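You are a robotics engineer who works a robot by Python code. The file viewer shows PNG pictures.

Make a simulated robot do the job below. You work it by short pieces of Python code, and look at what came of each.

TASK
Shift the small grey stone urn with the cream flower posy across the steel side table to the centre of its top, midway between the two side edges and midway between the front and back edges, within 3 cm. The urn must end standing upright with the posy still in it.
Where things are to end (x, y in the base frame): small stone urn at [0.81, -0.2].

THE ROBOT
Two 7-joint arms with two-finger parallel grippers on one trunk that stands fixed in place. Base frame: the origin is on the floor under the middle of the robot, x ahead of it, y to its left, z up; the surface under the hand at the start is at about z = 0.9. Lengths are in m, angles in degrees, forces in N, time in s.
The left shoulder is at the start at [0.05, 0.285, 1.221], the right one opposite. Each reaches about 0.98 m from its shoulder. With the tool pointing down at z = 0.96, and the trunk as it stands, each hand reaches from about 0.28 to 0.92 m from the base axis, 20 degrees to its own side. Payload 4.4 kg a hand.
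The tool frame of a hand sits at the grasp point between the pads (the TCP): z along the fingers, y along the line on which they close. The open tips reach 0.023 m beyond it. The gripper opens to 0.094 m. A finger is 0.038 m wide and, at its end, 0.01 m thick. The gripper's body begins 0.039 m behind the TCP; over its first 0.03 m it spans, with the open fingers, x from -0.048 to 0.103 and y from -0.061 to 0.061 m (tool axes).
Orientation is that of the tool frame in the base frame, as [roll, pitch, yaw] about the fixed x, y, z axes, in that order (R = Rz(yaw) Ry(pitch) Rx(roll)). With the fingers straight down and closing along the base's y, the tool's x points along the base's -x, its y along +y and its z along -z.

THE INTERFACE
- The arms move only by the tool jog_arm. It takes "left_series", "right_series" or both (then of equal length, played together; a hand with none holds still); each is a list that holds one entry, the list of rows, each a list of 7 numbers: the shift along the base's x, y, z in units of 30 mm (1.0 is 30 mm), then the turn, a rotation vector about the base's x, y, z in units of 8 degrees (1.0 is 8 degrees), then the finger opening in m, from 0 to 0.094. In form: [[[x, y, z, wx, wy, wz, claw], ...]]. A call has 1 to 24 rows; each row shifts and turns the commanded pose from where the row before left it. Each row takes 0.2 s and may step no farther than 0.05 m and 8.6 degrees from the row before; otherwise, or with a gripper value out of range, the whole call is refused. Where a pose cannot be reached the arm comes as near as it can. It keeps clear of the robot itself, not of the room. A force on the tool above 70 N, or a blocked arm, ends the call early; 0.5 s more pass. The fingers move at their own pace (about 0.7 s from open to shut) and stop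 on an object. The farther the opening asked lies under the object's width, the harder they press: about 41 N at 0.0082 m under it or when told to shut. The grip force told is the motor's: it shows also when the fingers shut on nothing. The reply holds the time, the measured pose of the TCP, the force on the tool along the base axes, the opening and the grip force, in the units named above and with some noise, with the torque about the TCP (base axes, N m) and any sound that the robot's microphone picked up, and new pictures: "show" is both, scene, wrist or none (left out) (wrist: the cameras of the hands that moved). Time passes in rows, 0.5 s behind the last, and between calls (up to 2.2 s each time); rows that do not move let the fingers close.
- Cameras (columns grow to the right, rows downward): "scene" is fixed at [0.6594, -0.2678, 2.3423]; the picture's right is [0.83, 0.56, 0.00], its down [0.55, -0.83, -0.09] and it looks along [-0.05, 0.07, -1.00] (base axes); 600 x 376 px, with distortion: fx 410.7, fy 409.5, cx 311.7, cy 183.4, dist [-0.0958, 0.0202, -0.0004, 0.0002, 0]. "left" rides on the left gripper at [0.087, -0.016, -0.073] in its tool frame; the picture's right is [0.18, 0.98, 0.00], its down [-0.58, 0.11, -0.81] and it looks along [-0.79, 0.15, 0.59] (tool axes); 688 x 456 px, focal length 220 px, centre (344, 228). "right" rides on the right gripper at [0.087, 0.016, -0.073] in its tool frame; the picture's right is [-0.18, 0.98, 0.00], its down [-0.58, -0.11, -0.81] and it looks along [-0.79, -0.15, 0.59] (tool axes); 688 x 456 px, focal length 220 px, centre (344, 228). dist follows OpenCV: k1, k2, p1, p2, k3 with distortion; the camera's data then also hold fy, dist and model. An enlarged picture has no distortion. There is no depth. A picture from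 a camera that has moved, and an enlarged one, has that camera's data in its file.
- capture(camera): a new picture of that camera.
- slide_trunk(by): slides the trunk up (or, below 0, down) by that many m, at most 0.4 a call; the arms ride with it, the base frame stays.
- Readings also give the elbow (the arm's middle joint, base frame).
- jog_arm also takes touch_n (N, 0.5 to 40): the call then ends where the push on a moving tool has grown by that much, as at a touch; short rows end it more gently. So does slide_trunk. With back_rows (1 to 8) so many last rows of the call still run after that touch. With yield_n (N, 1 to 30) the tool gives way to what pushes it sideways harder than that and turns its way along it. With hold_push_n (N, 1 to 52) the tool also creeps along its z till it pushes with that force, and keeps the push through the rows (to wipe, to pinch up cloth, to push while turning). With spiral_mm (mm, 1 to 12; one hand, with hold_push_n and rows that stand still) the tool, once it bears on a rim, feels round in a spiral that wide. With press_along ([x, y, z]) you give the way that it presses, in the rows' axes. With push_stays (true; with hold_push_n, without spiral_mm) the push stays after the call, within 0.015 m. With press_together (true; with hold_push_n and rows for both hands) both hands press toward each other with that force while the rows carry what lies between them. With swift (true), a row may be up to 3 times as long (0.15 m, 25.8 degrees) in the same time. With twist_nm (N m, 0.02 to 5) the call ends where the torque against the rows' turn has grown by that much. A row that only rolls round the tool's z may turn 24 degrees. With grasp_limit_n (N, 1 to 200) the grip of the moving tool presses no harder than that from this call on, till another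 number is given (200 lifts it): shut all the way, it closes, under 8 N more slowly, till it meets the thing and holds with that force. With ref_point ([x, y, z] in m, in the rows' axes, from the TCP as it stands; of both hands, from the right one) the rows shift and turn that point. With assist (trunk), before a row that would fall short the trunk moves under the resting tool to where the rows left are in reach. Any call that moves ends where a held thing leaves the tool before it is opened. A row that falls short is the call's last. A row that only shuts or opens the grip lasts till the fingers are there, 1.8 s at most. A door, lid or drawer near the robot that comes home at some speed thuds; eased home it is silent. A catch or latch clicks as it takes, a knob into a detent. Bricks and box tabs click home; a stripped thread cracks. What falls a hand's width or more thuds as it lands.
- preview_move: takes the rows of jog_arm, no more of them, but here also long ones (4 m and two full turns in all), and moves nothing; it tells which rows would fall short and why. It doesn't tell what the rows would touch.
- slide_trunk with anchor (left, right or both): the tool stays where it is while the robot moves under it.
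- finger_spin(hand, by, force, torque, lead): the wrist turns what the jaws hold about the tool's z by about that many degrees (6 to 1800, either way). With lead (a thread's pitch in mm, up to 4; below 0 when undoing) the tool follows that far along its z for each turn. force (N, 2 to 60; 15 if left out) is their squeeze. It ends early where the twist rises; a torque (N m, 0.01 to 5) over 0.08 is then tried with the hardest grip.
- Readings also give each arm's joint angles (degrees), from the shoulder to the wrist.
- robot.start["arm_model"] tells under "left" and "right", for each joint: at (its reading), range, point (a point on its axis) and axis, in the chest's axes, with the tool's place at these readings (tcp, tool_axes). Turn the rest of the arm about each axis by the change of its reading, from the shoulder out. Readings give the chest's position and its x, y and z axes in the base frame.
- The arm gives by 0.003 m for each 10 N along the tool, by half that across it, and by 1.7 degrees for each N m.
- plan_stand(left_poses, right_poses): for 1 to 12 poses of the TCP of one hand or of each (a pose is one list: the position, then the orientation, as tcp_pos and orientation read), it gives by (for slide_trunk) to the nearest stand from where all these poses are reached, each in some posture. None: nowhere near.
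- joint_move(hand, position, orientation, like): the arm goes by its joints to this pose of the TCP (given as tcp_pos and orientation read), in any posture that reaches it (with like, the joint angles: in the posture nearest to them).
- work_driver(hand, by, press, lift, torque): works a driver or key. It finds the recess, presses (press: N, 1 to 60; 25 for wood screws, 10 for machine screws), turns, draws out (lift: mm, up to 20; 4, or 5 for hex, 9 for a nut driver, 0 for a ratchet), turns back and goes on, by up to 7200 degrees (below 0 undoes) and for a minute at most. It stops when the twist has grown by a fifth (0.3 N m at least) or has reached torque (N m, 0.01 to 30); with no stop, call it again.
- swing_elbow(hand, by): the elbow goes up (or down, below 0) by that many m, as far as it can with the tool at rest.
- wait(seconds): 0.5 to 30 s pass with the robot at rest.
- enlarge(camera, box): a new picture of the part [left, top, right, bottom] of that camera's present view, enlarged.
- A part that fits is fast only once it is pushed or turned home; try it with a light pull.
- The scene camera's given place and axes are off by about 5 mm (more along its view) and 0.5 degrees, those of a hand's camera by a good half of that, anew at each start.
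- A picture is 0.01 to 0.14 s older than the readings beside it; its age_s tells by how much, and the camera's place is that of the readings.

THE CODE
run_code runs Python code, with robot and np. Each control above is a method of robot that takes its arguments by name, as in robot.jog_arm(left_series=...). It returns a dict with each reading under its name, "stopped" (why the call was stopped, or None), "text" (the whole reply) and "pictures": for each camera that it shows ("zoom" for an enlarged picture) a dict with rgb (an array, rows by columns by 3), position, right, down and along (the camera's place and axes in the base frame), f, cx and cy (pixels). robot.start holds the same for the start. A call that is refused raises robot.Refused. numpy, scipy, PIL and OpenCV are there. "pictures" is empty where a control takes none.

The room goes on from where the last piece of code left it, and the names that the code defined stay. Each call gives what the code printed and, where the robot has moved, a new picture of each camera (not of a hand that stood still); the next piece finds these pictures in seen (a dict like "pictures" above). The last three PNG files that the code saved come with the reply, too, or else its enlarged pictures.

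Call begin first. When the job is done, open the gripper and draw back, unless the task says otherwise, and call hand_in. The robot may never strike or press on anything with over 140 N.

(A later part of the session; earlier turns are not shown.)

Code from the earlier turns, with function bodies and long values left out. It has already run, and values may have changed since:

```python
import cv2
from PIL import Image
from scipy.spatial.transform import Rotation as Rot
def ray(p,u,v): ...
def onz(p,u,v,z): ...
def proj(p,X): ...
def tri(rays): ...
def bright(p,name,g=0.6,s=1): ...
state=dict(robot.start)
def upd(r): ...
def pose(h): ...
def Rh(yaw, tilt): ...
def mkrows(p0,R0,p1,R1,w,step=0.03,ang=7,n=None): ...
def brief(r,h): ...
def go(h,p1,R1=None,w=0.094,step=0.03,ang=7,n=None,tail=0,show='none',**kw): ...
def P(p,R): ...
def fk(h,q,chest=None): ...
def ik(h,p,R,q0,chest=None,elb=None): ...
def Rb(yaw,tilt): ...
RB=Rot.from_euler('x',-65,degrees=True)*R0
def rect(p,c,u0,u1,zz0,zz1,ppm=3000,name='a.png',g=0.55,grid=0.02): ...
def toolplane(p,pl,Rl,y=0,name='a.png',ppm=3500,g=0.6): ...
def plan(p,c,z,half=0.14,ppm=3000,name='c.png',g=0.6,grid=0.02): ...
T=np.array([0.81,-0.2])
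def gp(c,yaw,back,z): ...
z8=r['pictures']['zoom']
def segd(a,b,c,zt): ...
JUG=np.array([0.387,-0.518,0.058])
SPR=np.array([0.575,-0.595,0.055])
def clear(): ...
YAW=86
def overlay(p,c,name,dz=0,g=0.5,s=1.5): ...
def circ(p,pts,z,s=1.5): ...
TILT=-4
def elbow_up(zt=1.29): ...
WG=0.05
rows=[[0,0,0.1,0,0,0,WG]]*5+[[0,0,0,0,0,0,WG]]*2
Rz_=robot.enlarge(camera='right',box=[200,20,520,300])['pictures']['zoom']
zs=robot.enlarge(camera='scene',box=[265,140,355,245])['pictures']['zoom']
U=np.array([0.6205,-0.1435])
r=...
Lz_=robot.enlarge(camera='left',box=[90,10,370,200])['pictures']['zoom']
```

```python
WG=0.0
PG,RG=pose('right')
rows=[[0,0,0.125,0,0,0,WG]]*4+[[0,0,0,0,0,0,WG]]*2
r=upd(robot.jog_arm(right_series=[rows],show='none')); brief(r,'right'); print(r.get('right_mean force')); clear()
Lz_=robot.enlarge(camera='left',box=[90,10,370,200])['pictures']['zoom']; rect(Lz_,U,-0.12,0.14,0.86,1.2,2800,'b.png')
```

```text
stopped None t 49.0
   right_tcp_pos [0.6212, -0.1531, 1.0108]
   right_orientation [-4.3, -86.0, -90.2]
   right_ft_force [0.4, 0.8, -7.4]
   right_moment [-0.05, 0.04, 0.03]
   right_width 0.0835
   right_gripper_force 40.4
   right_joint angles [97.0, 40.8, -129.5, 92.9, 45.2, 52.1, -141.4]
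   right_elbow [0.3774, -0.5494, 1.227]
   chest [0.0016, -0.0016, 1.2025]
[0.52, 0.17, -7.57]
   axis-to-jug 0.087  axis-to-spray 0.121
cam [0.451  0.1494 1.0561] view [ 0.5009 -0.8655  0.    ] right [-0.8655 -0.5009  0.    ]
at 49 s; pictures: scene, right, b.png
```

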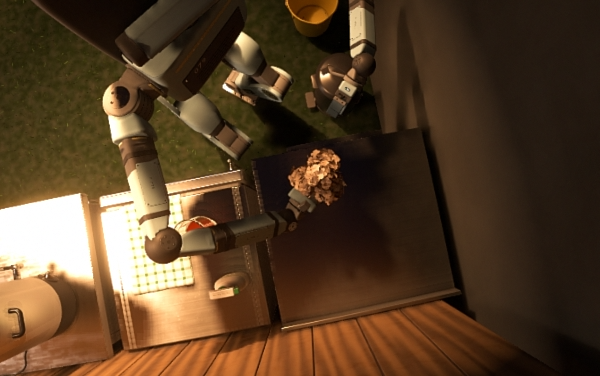

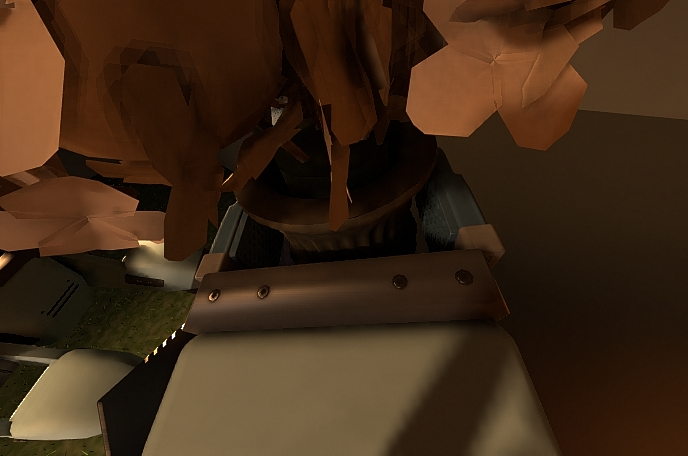

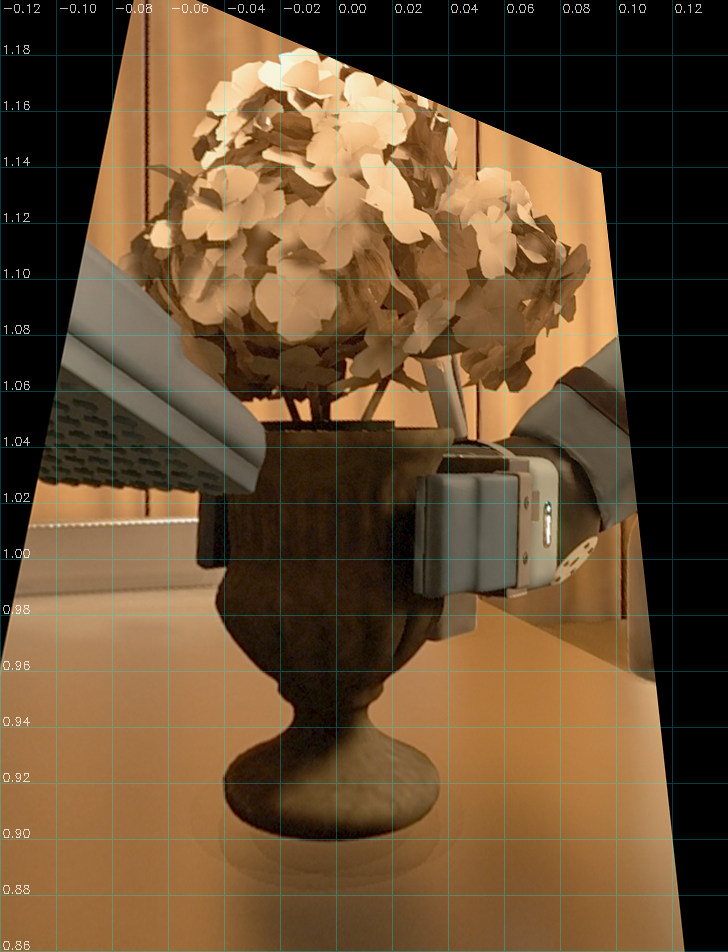

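```python
q=np.array(state['right_joint angles'])
for ch in (1.21,1.27):
 for yaw in (62,72):
  for c,back,z,yw in (((U+T)/2,0.01,1.01,(86+yaw)/2),(T,0.01,0.995,yaw),(T,0.07,0.995,yaw),(T,0.12,1.0,yaw)):
   s=''
   for elb in (1.14,1.19,1.24):
    qq,e,ea,pts=ik('right',gp(c,yw,back,z),Rh(yw,-4),q,chest=[0,0,ch],elb=elb)
    s+=' | ez %.3f j4 %d j7 %d jug %.3f spr %.3f'%(pts[3][2],qq[3],qq[6],min(segd(pts[3],pts[5],JUG,1.065),segd(pts[1],pts[3],JUG,1.065)),segd(pts[3],pts[5],SPR,1.115))
   print(ch,yw,back,s)
```

```text
1.21 74.0 0.01  | ez 1.140 j4 79 j7 -126 jug 0.036 spr 0.100 | ez 1.190 j4 79 j7 -136 jug 0.074 spr 0.101 | ez 1.240 j4 79 j7 -144 jug 0.114 spr 0.115
1.21 62 0.01  | ez 1.140 j4 63 j7 -131 jug 0.051 spr 0.097 | ez 1.190 j4 63 j7 -139 jug 0.097 spr 0.105 | ez 1.240 j4 63 j7 -145 jug 0.148 spr 0.134
1.21 62 0.07  | ez 1.140 j4 68 j7 -130 jug 0.034 spr 0.067 | ez 1.190 j4 68 j7 -138 jug 0.073 spr 0.071 | ez 1.240 j4 68 j7 -145 jug 0.114 spr 0.087
1.21 62 0.12  | ez 1.140 j4 72 j7 -127 jug 0.025 spr 0.042 | ez 1.190 j4 72 j7 -136 jug 0.059 spr 0.044 | ez 1.240 j4 72 j7 -143 jug 0.093 spr 0.053
1.21 79.0 0.01  | ez 1.140 j4 76 j7 -122 jug 0.040 spr 0.098 | ez 1.190 j4 76 j7 -131 jug 0.079 spr 0.099 | ez 1.240 j4 76 j7 -139 jug 0.120 spr 0.115
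1.21 72 0.01  | ez 1.140 j4 54 j7 -122 jug 0.060 spr 0.100 | ez 1.190 j4 54 j7 -130 jug 0.109 spr 0.113 | ez 1.224 j4 54 j7 -135 jug 0.148 spr 0.136
1.21 72 0.07  | ez 1.140 j4 57 j7 -120 jug 0.045 spr 0.064 | ez 1.190 j4 57 j7 -129 jug 0.088 spr 0.073 | ez 1.230 j4 57 j7 -135 jug 0.127 spr 0.092
1.21 72 0.12  | ez 1.140 j4 59 j7 -118 jug 0.038 spr 0.033 | ez 1.190 j4 59 j7 -127 jug 0.076 spr 0.039 | ez 1.235 j4 59 j7 -134 jug 0.113 spr 0.055
1.27 74.0 0.01  | ez 1.140 j4 74 j7 -124 jug 0.036 spr 0.109 | ez 1.190 j4 74 j7 -135 jug 0.074 spr 0.105 | ez 1.240 j4 74 j7 -143 jug 0.114 spr 0.115
1.27 62 0.01  | ez 1.140 j4 56 j7 -128 jug 0.052 spr 0.109 | ez 1.190 j4 56 j7 -138 jug 0.097 spr 0.111 | ez 1.240 j4 56 j7 -144 jug 0.148 spr 0.134
1.27 62 0.07  | ez 1.140 j4 62 j7 -127 jug 0.033 spr 0.076 | ez 1.190 j4 62 j7 -137 jug 0.073 spr 0.076 | ez 1.240 j4 62 j7 -144 jug 0.114 spr 0.087
1.27 62 0.12  | ez 1.140 j4 66 j7 -125 jug 0.023 spr 0.049 | ez 1.190 j4 66 j7 -135 jug 0.058 spr 0.048 | ez 1.240 j4 66 j7 -143 jug 0.093 spr 0.053
1.27 79.0 0.01  | ez 1.140 j4 71 j7 -120 jug 0.039 spr 0.107 | ez 1.190 j4 71 j7 -130 jug 0.079 spr 0.104 | ez 1.240 j4 71 j7 -139 jug 0.120 spr 0.115
1.27 72 0.01  | ez 1.140 j4 47 j7 -120 jug 0.062 spr 0.114 | ez 1.190 j4 47 j7 -129 jug 0.111 spr 0.120 | ez 1.234 j4 47 j7 -135 jug 0.162 spr 0.148
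1.27 72 0.07  | ez 1.140 j4 50 j7 -119 jug 0.045 spr 0.075 | ez 1.190 j4 50 j7 -128 jug 0.089 spr 0.079 | ez 1.240 j4 50 j7 -136 jug 0.138 spr 0.100
1.27 72 0.12  | ez 1.140 j4 52 j7 -117 jug 0.036 spr 0.042 | ez 1.190 j4 52 j7 -126 jug 0.076 spr 0.044 | ez 1.240 j4 52 j7 -134 jug 0.118 spr 0.058
at 49 s; pictures: none, as the robot has not moved
```

```python
offs=RG.inv().apply(np.r_[U,PG[2]]-PG); print('urn axis in tool',offs)
def carry_pose(s,dz,dyaw=-20):
    R=Rot.from_euler('z',dyaw*s,degrees=True)*RG
    c=np.r_[U+(T-U)*s,PG[2]+dz]
    return c-R.apply(offs),R
for s in (0.25,0.5):
    elbow_up(1.275)
    p,R=carry_pose(s,0.018)
    r=go('right',p,R,w=WG,n=5); a,b=clear()
    if r['stopped'] or a<0.07 or r['right_ft_force'][2]>-5: print('halt'); break
```

```text
urn axis in tool [-0.0007 -0.002   0.0109]
swing None [0.3971, -0.5105, 1.2765] [104.6, 34.4, -143.1, 92.9, 57.6, 59.4, -148.5] [0.6212, -0.1535, 1.011]
   axis-to-jug 0.121  axis-to-spray 0.140
stopped None t 51.9
   right_tcp_pos [0.6675, -0.1677, 1.0114]
   right_orientation [2.9, -86.0, -102.0]
   right_ft_force [0.2, -0.1, -6.5]
   right_moment [-0.06, 0.03, -0.03]
   right_width 0.0835
   right_gripper_force 40.2
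   right_joint angles [98.0, 36.7, -134.2, 85.5, 52.4, 55.5, -143.6]
   right_elbow [0.395, -0.5233, 1.245]
   chest [0.0008, -0.0, 1.212]
   axis-to-jug 0.109  axis-to-spray 0.120
swing None [0.4032, -0.5044, 1.274] [102.5, 33.1, -142.3, 85.7, 59.8, 59.8, -146.9] [0.6675, -0.1679, 1.0117]
   axis-to-jug 0.130  axis-to-spray 0.132
stopped None t 54.3
   right_tcp_pos [0.7143, -0.1835, 1.0147]
   right_orientation [3.4, -86.4, -108.2]
   right_ft_force [-0.7, 0.1, -8.0]
   right_moment [-0.09, 0.03, -0.01]
   right_width 0.0835
   right_gripper_force 40.0
   right_joint angles [96.1, 35.2, -132.9, 78.6, 54.9, 54.4, -142.2]
   right_elbow [0.4026, -0.5159, 1.2371]
   chest [0.0004, -0.0015, 1.2168]
   axis-to-jug 0.115  axis-to-spray 0.111
at 54 s; pictures: scene, right
```

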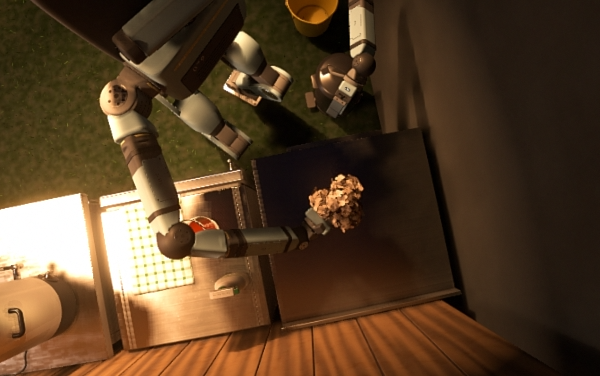

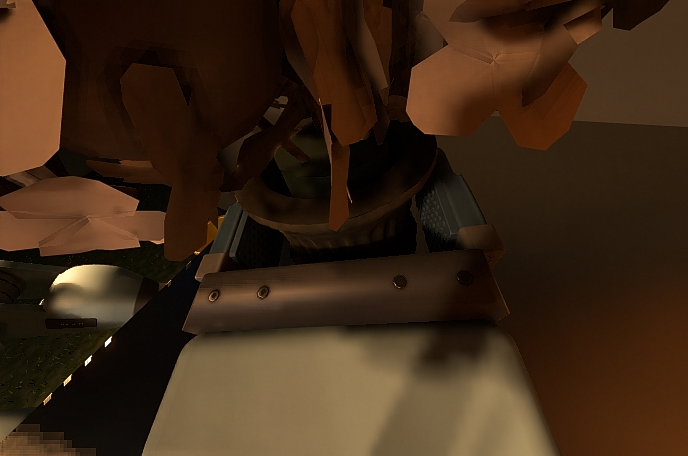

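```python
for s in (0.75,1.0):
    elbow_up(1.265)
    p,R=carry_pose(s,0.018)
    r=go('right',p,R,w=WG,n=5); a,b=clear()
    if r['stopped'] or a<0.07 or r['right_ft_force'][2]>-5: print('halt'); break
RB4=Rot.from_euler('z',20,degrees=True)*RB
r=go('left',np.array([0.58,0.08,1.02]),RB4,n=5,show='wrist')
a=proj(r['pictures']['left'],[T[0],T[1],1.02]); print(a)
BOX=[int(a[0]-95),max(0,int(a[1]-70)),int(a[0]+85),int(a[1]+60)]
Lz_=robot.enlarge(camera='left',box=BOX)['pictures']['zoom']; rect(Lz_,T,-0.12,0.14,0.86,1.2,2800,'a.png')
zt=robot.enlarge(camera='scene',box=[230,110,480,340])['pictures']['zoom']; bright(zt,'b.png',0.6,1.8)
```

```text
swing None [0.4091, -0.4914, 1.264] [100.9, 31.2, -142.2, 78.8, 63.7, 59.3, -145.6] [0.7145, -0.1832, 1.0146]
   axis-to-jug 0.137  axis-to-spray 0.125
stopped None t 56.7
   right_tcp_pos [0.762, -0.1969, 1.0138]
   right_orientation [2.9, -86.2, -112.4]
   right_ft_force [0.3, 0.4, -8.6]
   right_moment [-0.09, 0.04, -0.01]
   right_width 0.0835
   right_gripper_force 40.6
   right_joint angles [95.4, 31.9, -134.0, 70.6, 59.0, 55.3, -140.5]
   right_elbow [0.4132, -0.4954, 1.2348]
   chest [0.0002, -0.0002, 1.2147]
   axis-to-jug 0.126  axis-to-spray 0.113
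swing None [0.4286, -0.4612, 1.2663] [100.7, 26.6, -146.8, 70.8, 70.9, 61.9, -144.1] [0.7613, -0.1976, 1.0128]
   axis-to-jug 0.154  axis-to-spray 0.133
stopped None t 59.1
   right_tcp_pos [0.8074, -0.2091, 1.0144]
   right_orientation [-1.0, -86.2, -113.2]
   right_ft_force [-0.5, 0.3, -8.1]
   right_moment [-0.07, 0.04, -0.02]
   right_width 0.0835
   right_gripper_force 40.7
   right_joint angles [93.8, 27.1, -137.3, 60.7, 64.7, 57.3, -138.6]
   right_elbow [0.4291, -0.4631, 1.2303]
   chest [0.0011, 0.0005, 1.2206]
   axis-to-jug 0.140  axis-to-spray 0.123
stopped None t 61.1
   left_tcp_pos [0.5813, 0.0819, 1.0213]
   left_orientation [-115.4, -0.2, -159.8]
   left_ft_force [-0.4, 0.0, 0.3]
   left_moment [0.0, 0.0, 0.0]
   left_width 0.0941
   left_gripper_force 0.1
   left_joint angles [53.1, 41.9, -62.7, 110.4, -99.5, 36.2, -106.8]
   left_elbow [0.3177, 0.5522, 1.0335]
   chest [0.0014, 0.0004, 1.2206]
[245.7923 106.3181]
cam [0.4789 0.1082 1.0691] view [ 0.732  -0.6813  0.    ] right [-0.6813 -0.732   0.    ]
at 61 s; pictures: scene, right, left, a.png, b.png
```

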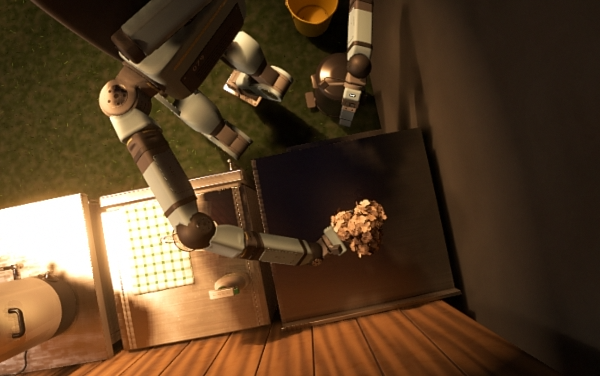

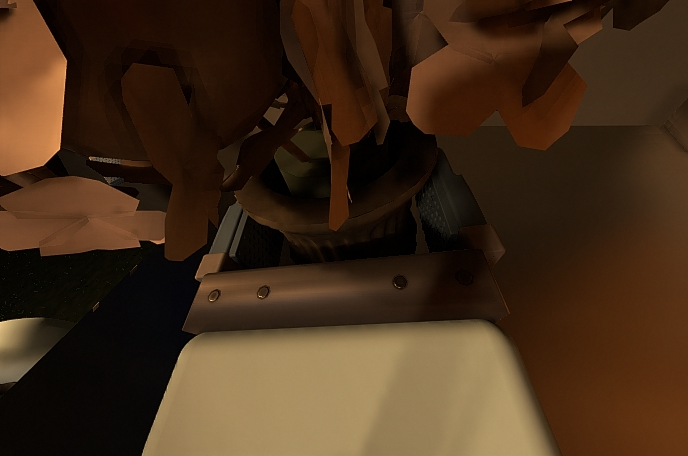

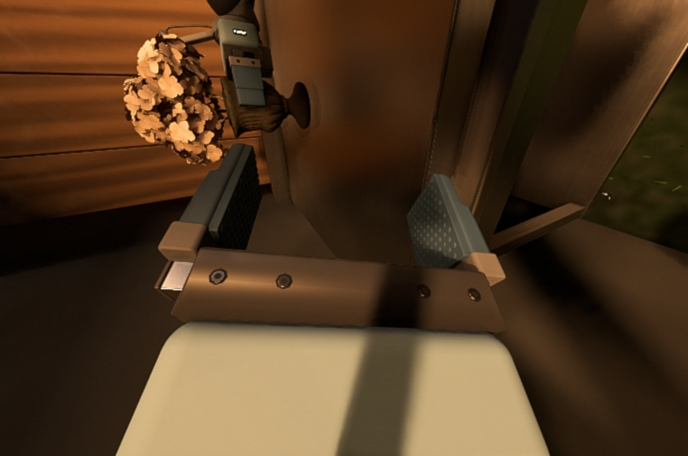

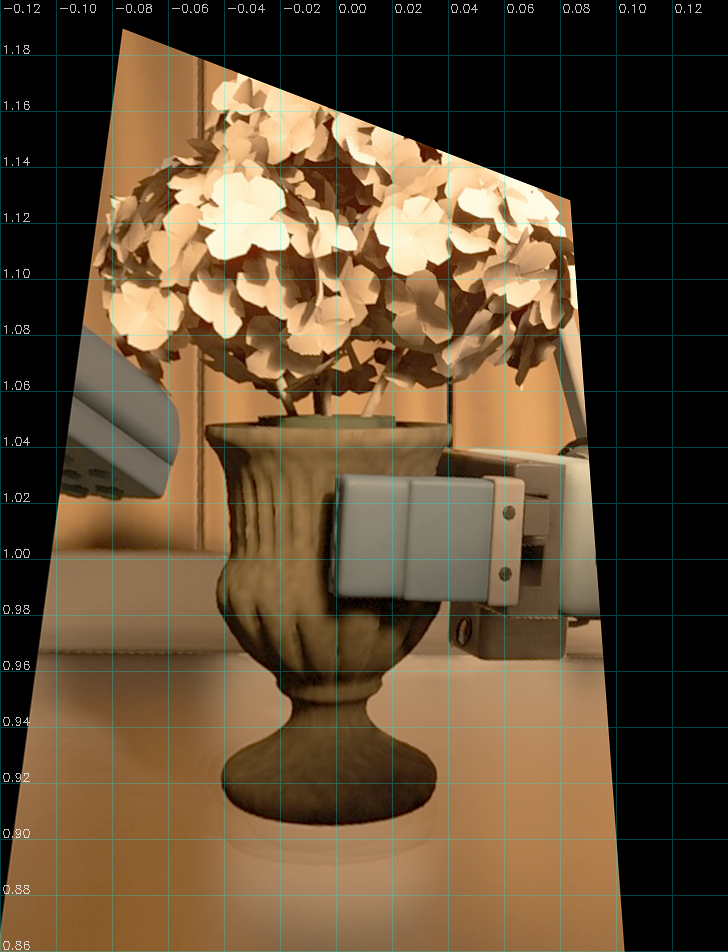

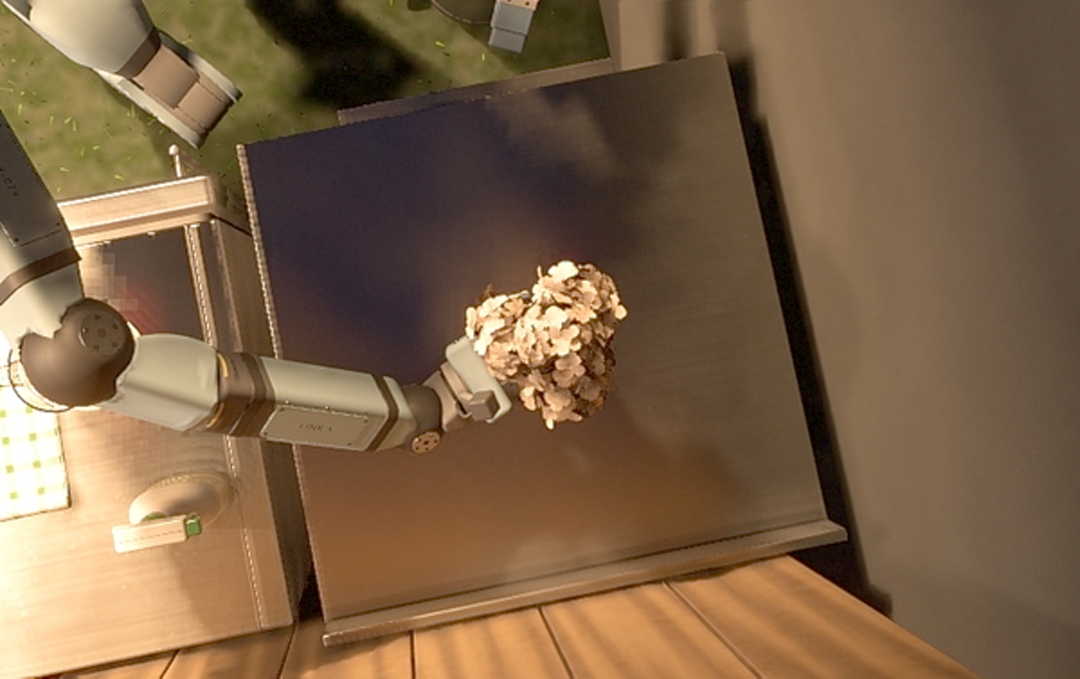

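```python
C=np.array([onz(zt,u/1.8,v/1.8,0.9) for u,v in [(238,145),(722,52),(829,520),(327,622)]])
print('table centre (scene cam)',C.mean(0),'posy (scene cam)',onz(zt,553/1.8,343/1.8,1.11))
pr,Rr=pose('right'); print('urn axis by arm',pr+Rr.apply(offs))
elbow_up(1.25)
p,R=carry_pose(1,0.007)
r=go('right',p,R,w=WG,n=3); clear()
rows=[[0,0,-0.05,0,0,0,WG]]*7
r=upd(robot.jog_arm(right_series=[rows],touch_n=5,show='none')); brief(r,'right'); clear()
r=upd(robot.wait(seconds=0.6)); brief(r,'right'); print(r.get('right_mean force'))
Lz_=robot.enlarge(camera='left',box=BOX)['pictures']['zoom']; rect(Lz_,T,-0.12,0.14,0.86,1.2,2800,'a.png')
```

```text
table centre (scene cam) [ 0.7879 -0.2     0.9   ] posy (scene cam) [ 0.7971 -0.2069  1.11  ]
urn axis by arm [ 0.8103 -0.1988  1.0139]
swing None [0.4347, -0.4488, 1.2431] [95.8, 25.0, -143.1, 60.8, 70.3, 60.0, -139.9] [0.8067, -0.2091, 1.0128]
   axis-to-jug 0.151  axis-to-spray 0.130
stopped None t 63.1
   right_tcp_pos [0.8065, -0.2112, 1.0022]
   right_orientation [1.4, -85.9, -116.2]
   right_ft_force [0.9, -0.6, -8.1]
   right_moment [-0.08, 0.0, 0.0]
   right_width 0.0835
   right_gripper_force 40.2
   right_joint angles [93.3, 26.6, -138.2, 60.2, 66.3, 57.9, -139.7]
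   right_elbow [0.4325, -0.46, 1.2281]
   chest [0.0024, -0.0001, 1.2179]
   axis-to-jug 0.136  axis-to-spray 0.122
stopped stopped in row 7 (right hand): the force on the tool changed by as much as was asked; the commanded pose now lies on the row's line, as far along as the tool got t 64.9
   right_tcp_pos [0.8077, -0.2104, 0.9969]
   right_orientation [1.6, -85.8, -116.3]
   right_ft_force [1.4, 1.7, -3.7]
   right_moment [-0.05, 0.07, 0.04]
   right_width 0.0835
   right_gripper_force 40.8
   right_joint angles [89.2, 29.1, -129.3, 59.3, 57.8, 54.7, -137.4]
   right_elbow [0.4235, -0.4758, 1.202]
   chest [-0.0002, -0.0002, 1.2182]
   axis-to-jug 0.111  axis-to-spray 0.111
stopped None t 65.5
   right_tcp_pos [0.8078, -0.2104, 0.9969]
   right_orientation [1.5, -85.8, -116.3]
   right_ft_force [-0.1, 0.7, -4.2]
   right_moment [-0.02, 0.04, 0.0]
   right_width 0.0835
   right_gripper_force 40.9
   right_joint angles [89.2, 29.1, -129.3, 59.3, 57.8, 54.7, -137.4]
   right_elbow [0.4235, -0.4758, 1.202]
   chest [-0.0002, -0.0002, 1.2183]
[-0.84, 0.88, -3.44]
cam [0.4782 0.1074 1.0685] view [ 0.7336 -0.6796  0.    ] right [-0.6796 -0.7336  0.    ]
at 66 s; pictures: scene, right, a.png
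```

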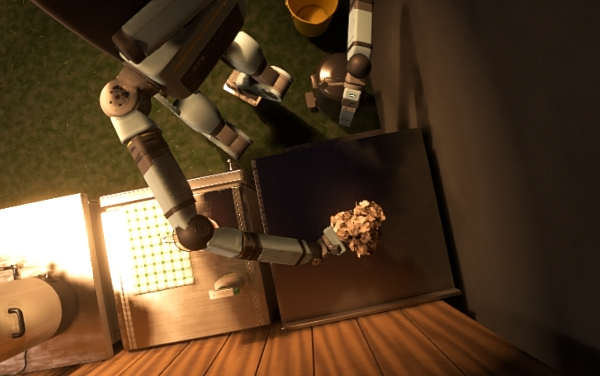

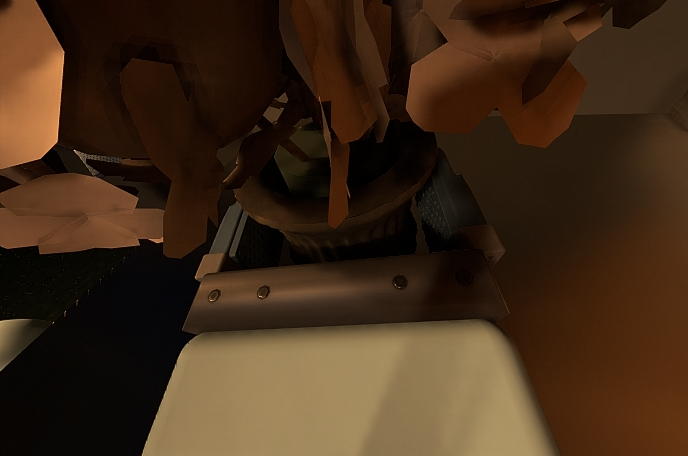

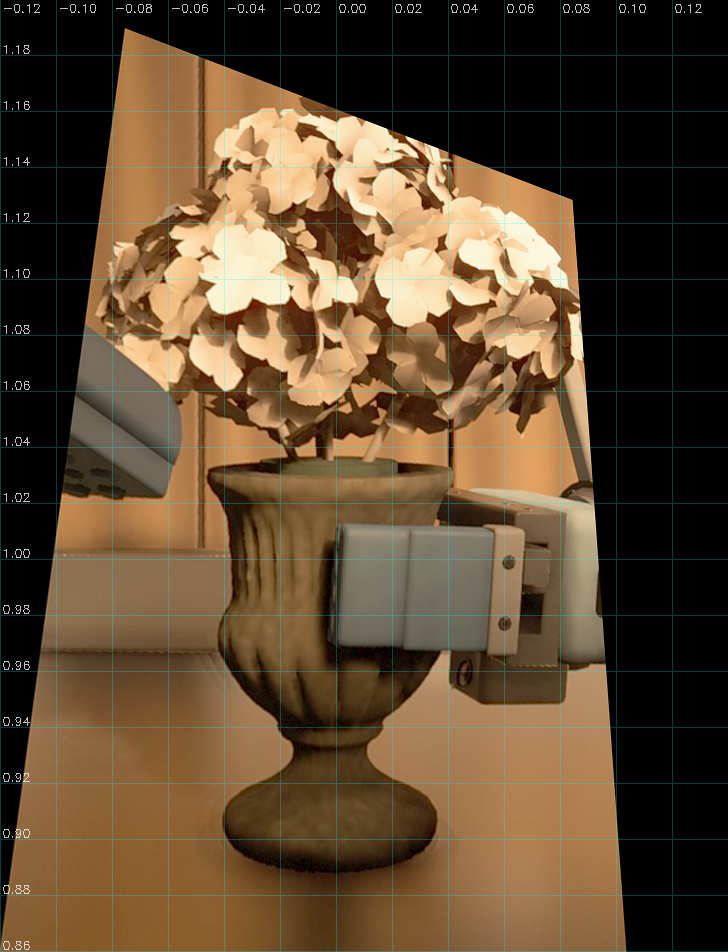

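```python
r=upd(robot.jog_arm(right_series=[[[0,0,-0.025,0,0,0,WG],[0,0,0,0,0,0,WG],[0,0,0,0,0,0,WG]]],show='none')); print(r['right_mean force'],r['right_tcp_pos'])
r=upd(robot.jog_arm(right_series=[[[0,0,0,0,0,0,0.094]]*2],show='none')); brief(r,'right'); clear()
elbow_up(1.255)
pr,Rr=pose('right'); zt_=Rr.apply([0,0,1]); zt_[2]=0; zt_/=np.linalg.norm(zt_)
r=go('right',pr-0.03*zt_,Rr,n=4); clear()
elbow_up(1.265)
r=go('right',pr-0.06*zt_,Rr,n=3); clear()
Lz_=robot.enlarge(camera='left',box=BOX)['pictures']['zoom']; rect(Lz_,T,-0.12,0.14,0.86,1.2,2800,'a.png')
```

```text
[0.33, -0.23, -3.36] [0.8082, -0.2107, 0.9969]
stopped None t 68.3
   right_tcp_pos [0.8079, -0.2121, 0.996]
   right_orientation [1.1, -85.8, -115.7]
   right_ft_force [0.0, -0.5, 0.1]
   right_moment [-0.02, 0.02, 0.02]
   right_width 0.0938
   right_gripper_force 0.1
   right_joint angles [89.5, 29.7, -128.2, 59.9, 56.6, 53.9, -136.7]
   right_elbow [0.4233, -0.4807, 1.1954]
   chest [-0.0001, 0.0013, 1.2118]
   axis-to-jug 0.107  axis-to-spray 0.110
swing None [0.4369, -0.4484, 1.2322] [95.8, 24.0, -145.0, 60.0, 72.4, 60.9, -141.0] [0.8092, -0.2113, 0.9965]
   axis-to-jug 0.147  axis-to-spray 0.132
stopped None t 71.2
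   right_tcp_pos [0.7952, -0.2371, 0.9953]
   right_orientation [6.7, -86.2, -121.4]
   right_ft_force [0.1, -0.5, 0.5]
   right_moment [0.01, 0.03, -0.02]
   right_width 0.0938
   right_gripper_force 0.1
   right_joint angles [93.8, 29.6, -139.0, 62.1, 64.8, 59.2, -140.2]
   right_elbow [0.4191, -0.4822, 1.2268]
   chest [-0.0003, 0.0005, 1.2156]
   axis-to-jug 0.121  axis-to-spray 0.102
swing None [0.4294, -0.467, 1.2381] [95.3, 27.1, -145.1, 61.7, 70.5, 62.3, -141.7] [0.795, -0.2374, 0.9948]
   axis-to-jug 0.134  axis-to-spray 0.111
stopped None t 73.3
   right_tcp_pos [0.7844, -0.2653, 0.9979]
   right_orientation [6.9, -86.1, -121.5]
   right_ft_force [0.0, 0.2, 1.5]
   right_moment [0.0, 0.0, 0.02]
   right_width 0.0938
   right_gripper_force 0.0
   right_joint angles [95.5, 32.1, -141.3, 64.1, 64.6, 61.1, -140.3]
   right_elbow [0.4125, -0.4967, 1.2317]
   chest [-0.0001, 0.0013, 1.2133]
   axis-to-jug 0.116  axis-to-spray 0.084
cam [0.4782 0.1079 1.0684] view [ 0.733  -0.6802  0.    ] right [-0.6802 -0.733   0.    ]
at 73 s; pictures: scene, right, a.png
```

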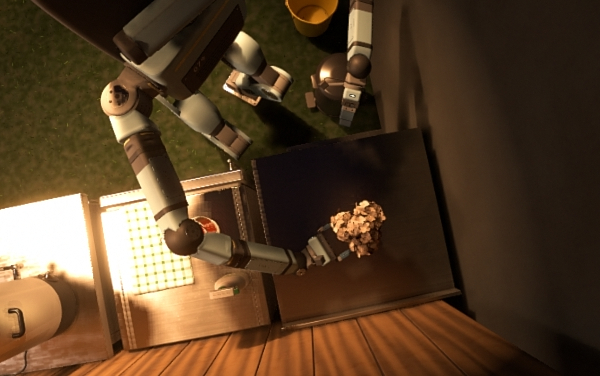

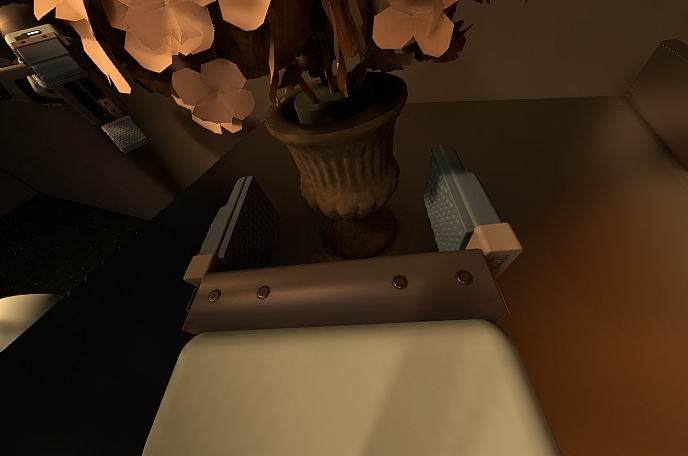

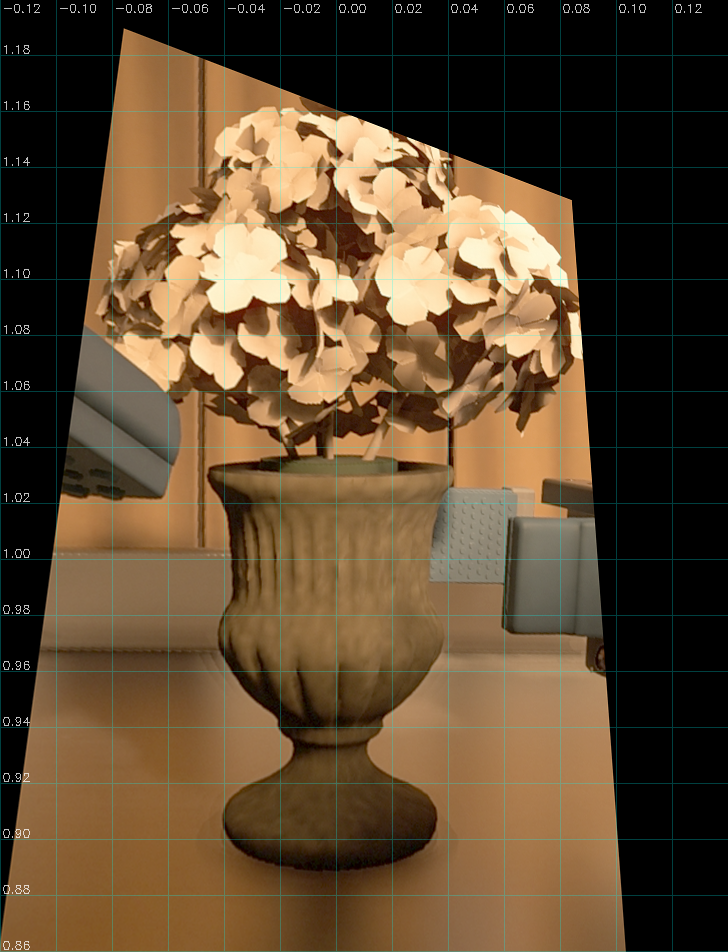

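```python
q=np.array(state['right_joint angles'])
for yaw,back,z in ((56,0.095,1.005),(48,0.11,1.01),(40,0.125,1.012),(30,0.135,1.012),(48,0.13,1.012),(40,0.14,1.05),(30,0.15,1.05),(40,0.16,1.12),(30,0.17,1.12),(30,0.18,1.2)):
   s=''
   for elb in (1.20,1.24,1.28):
    qq,e,ea,pts=ik('right',gp(T,yaw,back,z),Rh(yaw,-2),q,elb=elb)
    s+=' | ez %.3f j5 %d j6 %d j7 %d jug %.3f spr %.3f'%(pts[3][2],qq[4],qq[5],qq[6],min(segd(pts[3],pts[5],JUG,1.065),segd(pts[1],pts[3],JUG,1.065)),segd(pts[3],pts[5],SPR,1.115))
   print(yaw,back,z,s)
```

```text
56 0.095 1.005  | ez 1.200 j5 55 j6 40 j7 -144 jug 0.066 spr 0.066 | ez 1.240 j5 68 j6 47 j7 -150 jug 0.093 spr 0.072 | ez 1.271 j5 77 j6 53 j7 -152 jug 0.115 spr 0.082
48 0.11 1.01  | ez 1.200 j5 69 j6 33 j7 -161 jug 0.052 spr 0.078 | ez 1.240 j5 79 j6 40 j7 -164 jug 0.076 spr 0.081 | ez 1.280 j5 89 j6 48 j7 -165 jug 0.101 spr 0.089
40 0.125 1.012  | ez 1.080 j5 62 j6 11 j7 -171 jug 0.000 spr 0.106 | ez 1.081 j5 62 j6 11 j7 -171 jug 0.000 spr 0.106 | ez 1.082 j5 63 j6 12 j7 -171 jug 0.000 spr 0.106
30 0.135 1.012  | ez 1.291 j5 101 j6 46 j7 -171 jug 0.088 spr 0.106 | ez 1.291 j5 101 j6 46 j7 -171 jug 0.088 spr 0.106 | ez 1.291 j5 101 j6 46 j7 -171 jug 0.088 spr 0.106
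48 0.13 1.012  | ez 1.200 j5 67 j6 33 j7 -160 jug 0.044 spr 0.074 | ez 1.240 j5 77 j6 39 j7 -163 jug 0.066 spr 0.075 | ez 1.280 j5 86 j6 47 j7 -165 jug 0.089 spr 0.081
40 0.14 1.05  | ez 1.096 j5 64 j6 8 j7 -171 jug 0.002 spr 0.104 | ez 1.097 j5 65 j6 8 j7 -171 jug 0.002 spr 0.104 | ez 1.099 j5 65 j6 8 j7 -171 jug 0.003 spr 0.104
30 0.15 1.05  | ez 1.200 j5 -55 j6 -31 j7 -38 jug 0.045 spr 0.132 | ez 1.240 j5 -56 j6 -37 j7 -31 jug 0.063 spr 0.132 | ez 1.280 j5 -56 j6 -43 j7 -25 jug 0.080 spr 0.135
40 0.16 1.12  | ez 1.129 j5 69 j6 3 j7 -171 jug 0.055 spr 0.102 | ez 1.132 j5 70 j6 3 j7 -171 jug 0.056 spr 0.102 | ez 1.134 j5 70 j6 4 j7 -171 jug 0.057 spr 0.101
30 0.17 1.12  | ez 1.200 j5 -40 j6 -24 j7 -53 jug 0.079 spr 0.143 | ez 1.240 j5 -46 j6 -28 j7 -43 jug 0.093 spr 0.145 | ez 1.280 j5 -49 j6 -32 j7 -35 jug 0.105 spr 0.149
30 0.18 1.2  | ez 1.370 j5 101 j6 25 j7 -171 jug 0.180 spr 0.161 | ez 1.370 j5 101 j6 25 j7 -171 jug 0.180 spr 0.161 | ez 1.370 j5 101 j6 25 j7 -171 jug 0.180 spr 0.161
at 73 s; pictures: none, as the robot has not moved
```

```python
for yaw,back,z in ((57,0.095,1.005),(51,0.13,1.02)):
    elbow_up(1.285)
    r=go('right',gp(T,yaw,back,z),Rh(yaw,-2),n=3); a,b=clear()
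    if r['stopped'] or a<0.06 or b<0.055: print('halt'); break
elbow_up(1.28)
zs=robot.enlarge(camera='scene',box=[200,170,400,310])['pictures']['zoom']; plan(zs,(0.68,-0.35),1.09,half=0.28,ppm=1700,name='a.png',grid=0.04)
```

```text
swing None [0.4149, -0.485, 1.2428] [97.4, 30.0, -146.5, 64.2, 69.4, 63.6, -141.5] [0.7841, -0.2668, 0.9957]
   axis-to-jug 0.125  axis-to-spray 0.089
stopped None t 75.3
   right_tcp_pos [0.7576, -0.2804, 1.0052]
   right_orientation [3.7, -88.1, -126.7]
   right_ft_force [-0.3, 0.8, -0.1]
   right_moment [-0.03, -0.02, 0.02]
   right_width 0.0938
   right_gripper_force 0.1
   right_joint angles [97.7, 38.6, -139.3, 75.7, 70.4, 50.8, -150.4]
   right_elbow [0.3834, -0.5367, 1.2543]
   chest [0.0008, 0.0009, 1.2249]
   axis-to-jug 0.106  axis-to-spray 0.074
swing None [0.3941, -0.5217, 1.2717] [100.3, 35.7, -145.8, 75.6, 75.9, 54.5, -151.8] [0.7573, -0.2809, 1.0055]
   axis-to-jug 0.116  axis-to-spray 0.081
stopped None t 77.3
   right_tcp_pos [0.7291, -0.3003, 1.0192]
   right_orientation [-9.3, -88.2, -119.6]
   right_ft_force [0.4, 0.2, 0.2]
   right_moment [0.01, 0.01, -0.03]
   right_width 0.0938
   right_gripper_force 0.1
   right_joint angles [98.5, 47.0, -134.3, 85.4, 72.9, 42.5, -157.8]
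   right_elbow [0.3442, -0.5821, 1.254]
   chest [0.0005, -0.0009, 1.2232]
   axis-to-jug 0.081  axis-to-spray 0.066
swing None [0.3586, -0.5609, 1.2788] [102.8, 43.1, -143.1, 85.2, 79.4, 47.8, -159.5] [0.7295, -0.2999, 1.0197]
   axis-to-jug 0.095  axis-to-spray 0.073
at 78 s; pictures: scene, right, a.png
```

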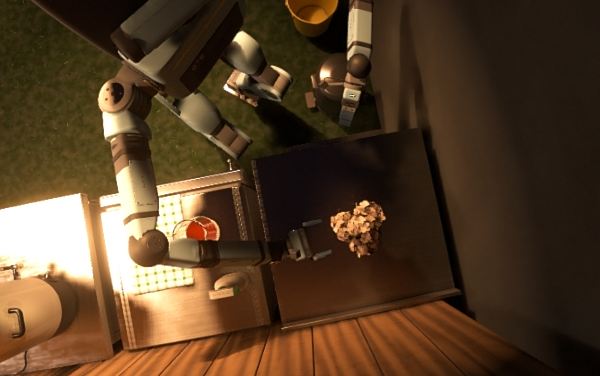

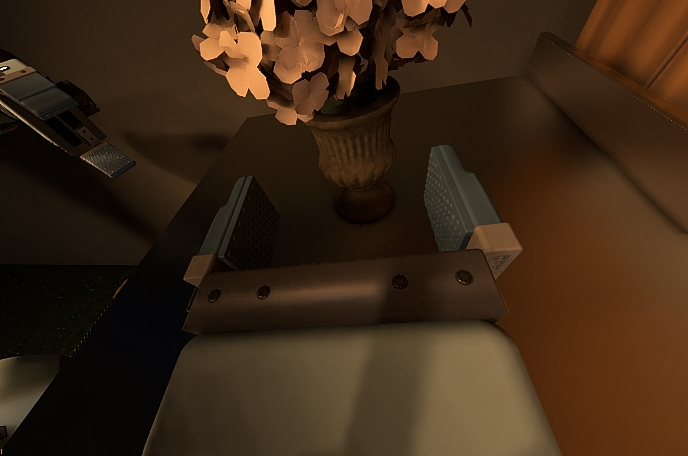

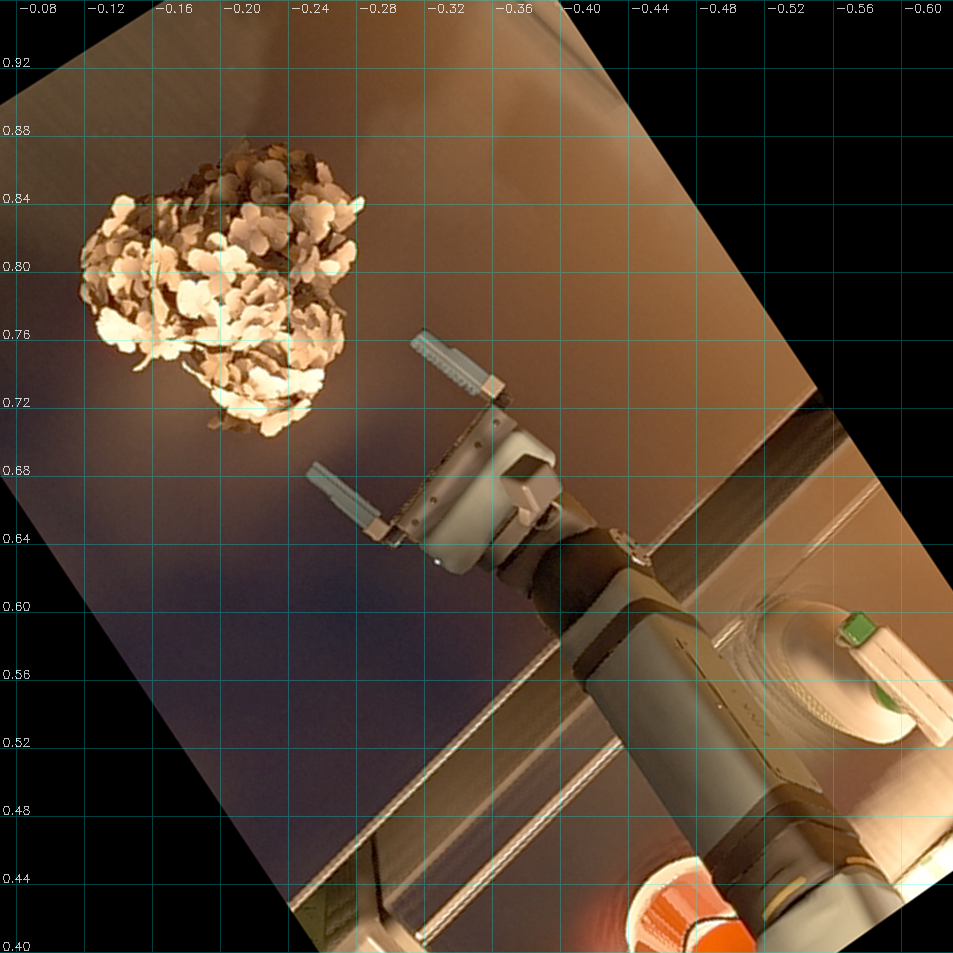

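```python
Rz_=robot.enlarge(camera='right',box=[240,20,560,260])['pictures']['zoom']; overlay(Rz_,T,'a.png')
pr,Rr=pose('right')
r=go('right',pr+np.array([-0.015,-0.005,0.10]),Rr,step=0.025); clear()
if not r['stopped']:
    r=go('right',np.array([0.64,-0.31,1.24]),Rr,step=0.025); clear()
zt2=robot.enlarge(camera='scene',box=[230,110,480,340])['pictures']['zoom']
im=cv2.resize((255*(zt2['rgb']/255.)**0.6).astype(np.uint8),None,fx=1.8,fy=1.8,interpolation=cv2.INTER_CUBIC)
cv2.line(im,(238,145),(829,520),(0,255,255),1); cv2.line(im,(722,52),(327,622),(0,255,255),1); Image.fromarray(im).save('b.png')
zj=robot.enlarge(camera='scene',box=[160,200,270,305])['pictures']['zoom']
Image.fromarray(np.hstack([z8['rgb'],zj['rgb']])).save('c.png')
```

```text
stopped None t 79.5
   right_tcp_pos [0.714, -0.3049, 1.1202]
   right_orientation [-8.5, -88.3, -120.3]
   right_ft_force [0.3, 0.9, 1.1]
   right_moment [0.01, -0.04, 0.01]
   right_width 0.0938
   right_gripper_force 0.1
   right_joint angles [104.2, 55.0, -126.1, 93.3, 63.1, 31.0, -148.8]
   right_elbow [0.3018, -0.6222, 1.2781]
   chest [0.0009, 0.0008, 1.2295]
   axis-to-jug 0.124  axis-to-spray 0.081
stopped None t 81.1
   right_tcp_pos [0.641, -0.3112, 1.2412]
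   right_orientation [-2.4, -87.8, -126.7]
   right_ft_force [-0.1, 0.2, 0.8]
   right_moment [0.01, 0.0, -0.02]
   right_width 0.0938
   right_gripper_force 0.0
   right_joint angles [118.8, 66.6, -123.1, 108.5, 50.0, 17.3, -132.2]
   right_elbow [0.2169, -0.6639, 1.2938]
   chest [-0.0005, -0.0008, 1.2181]
   axis-to-jug 0.185  axis-to-spray 0.158
at 81 s; pictures: scene, right, a.png, b.png, c.png
```

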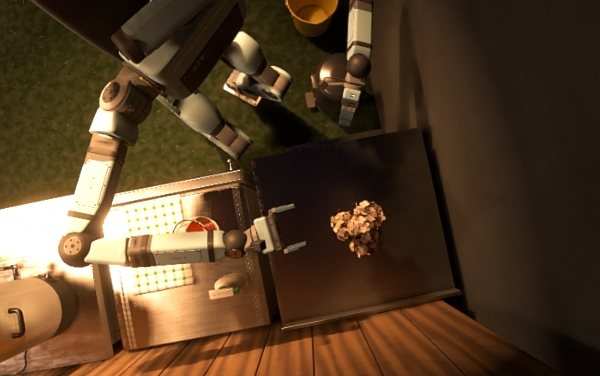

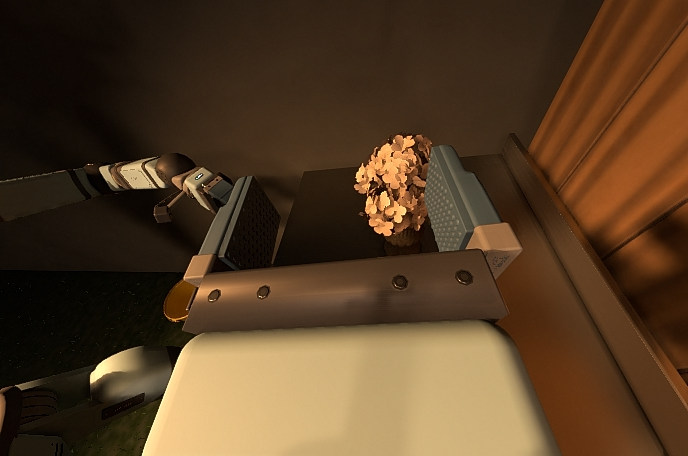

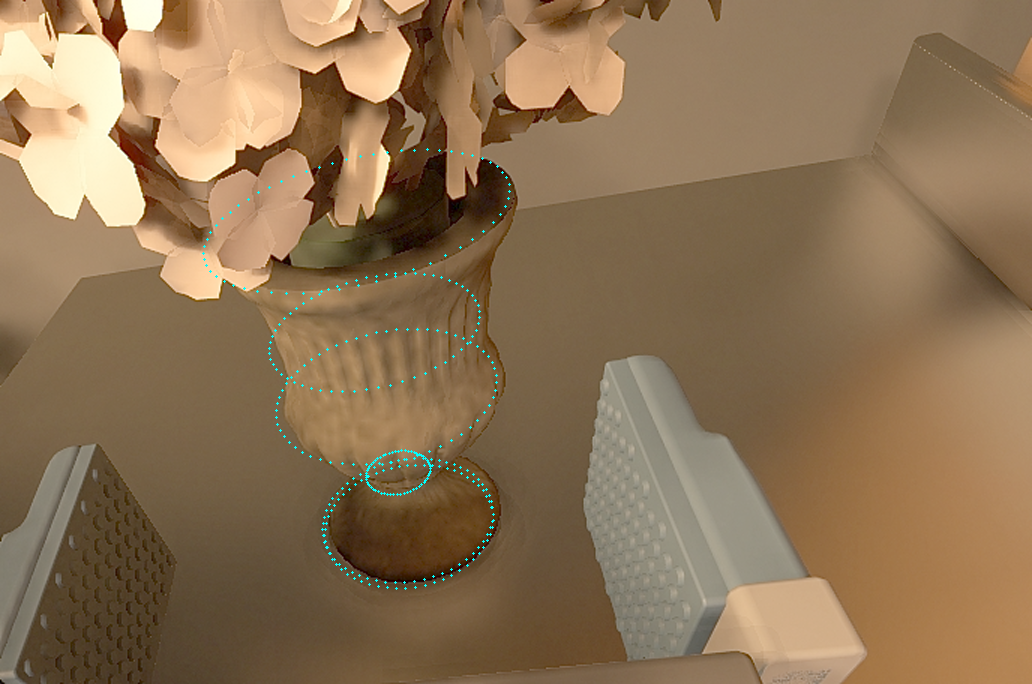

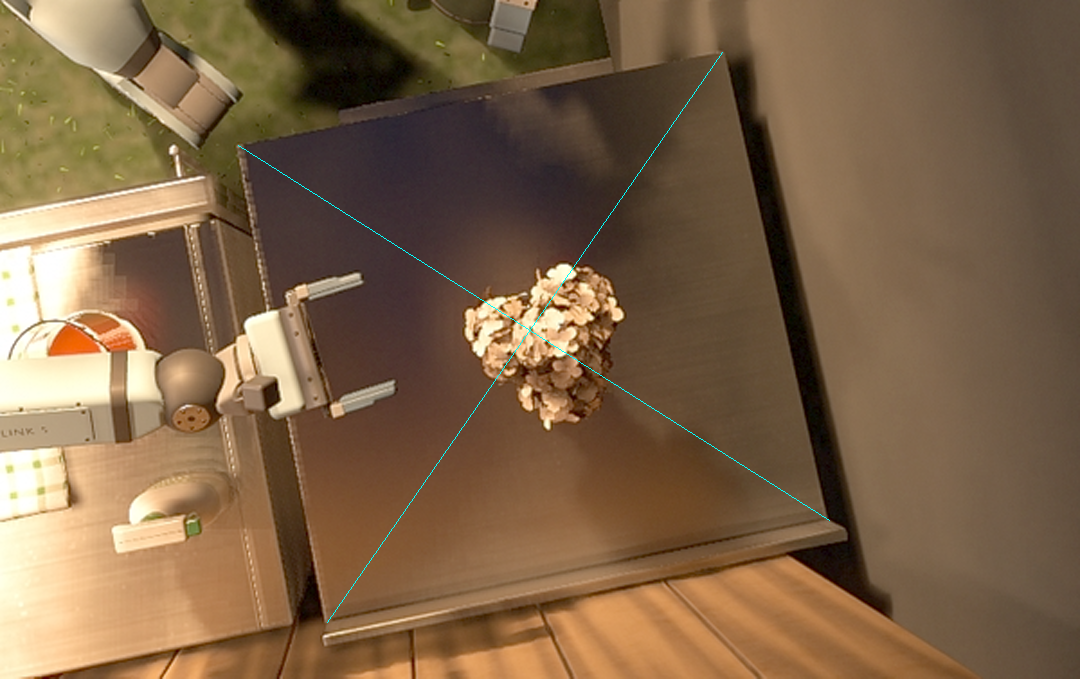

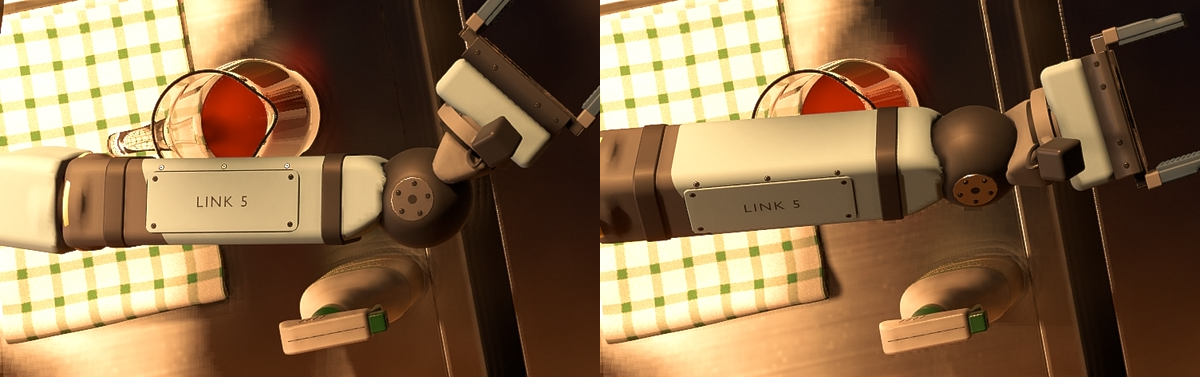

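Request:
hand_in()

```text
Handed in.
```

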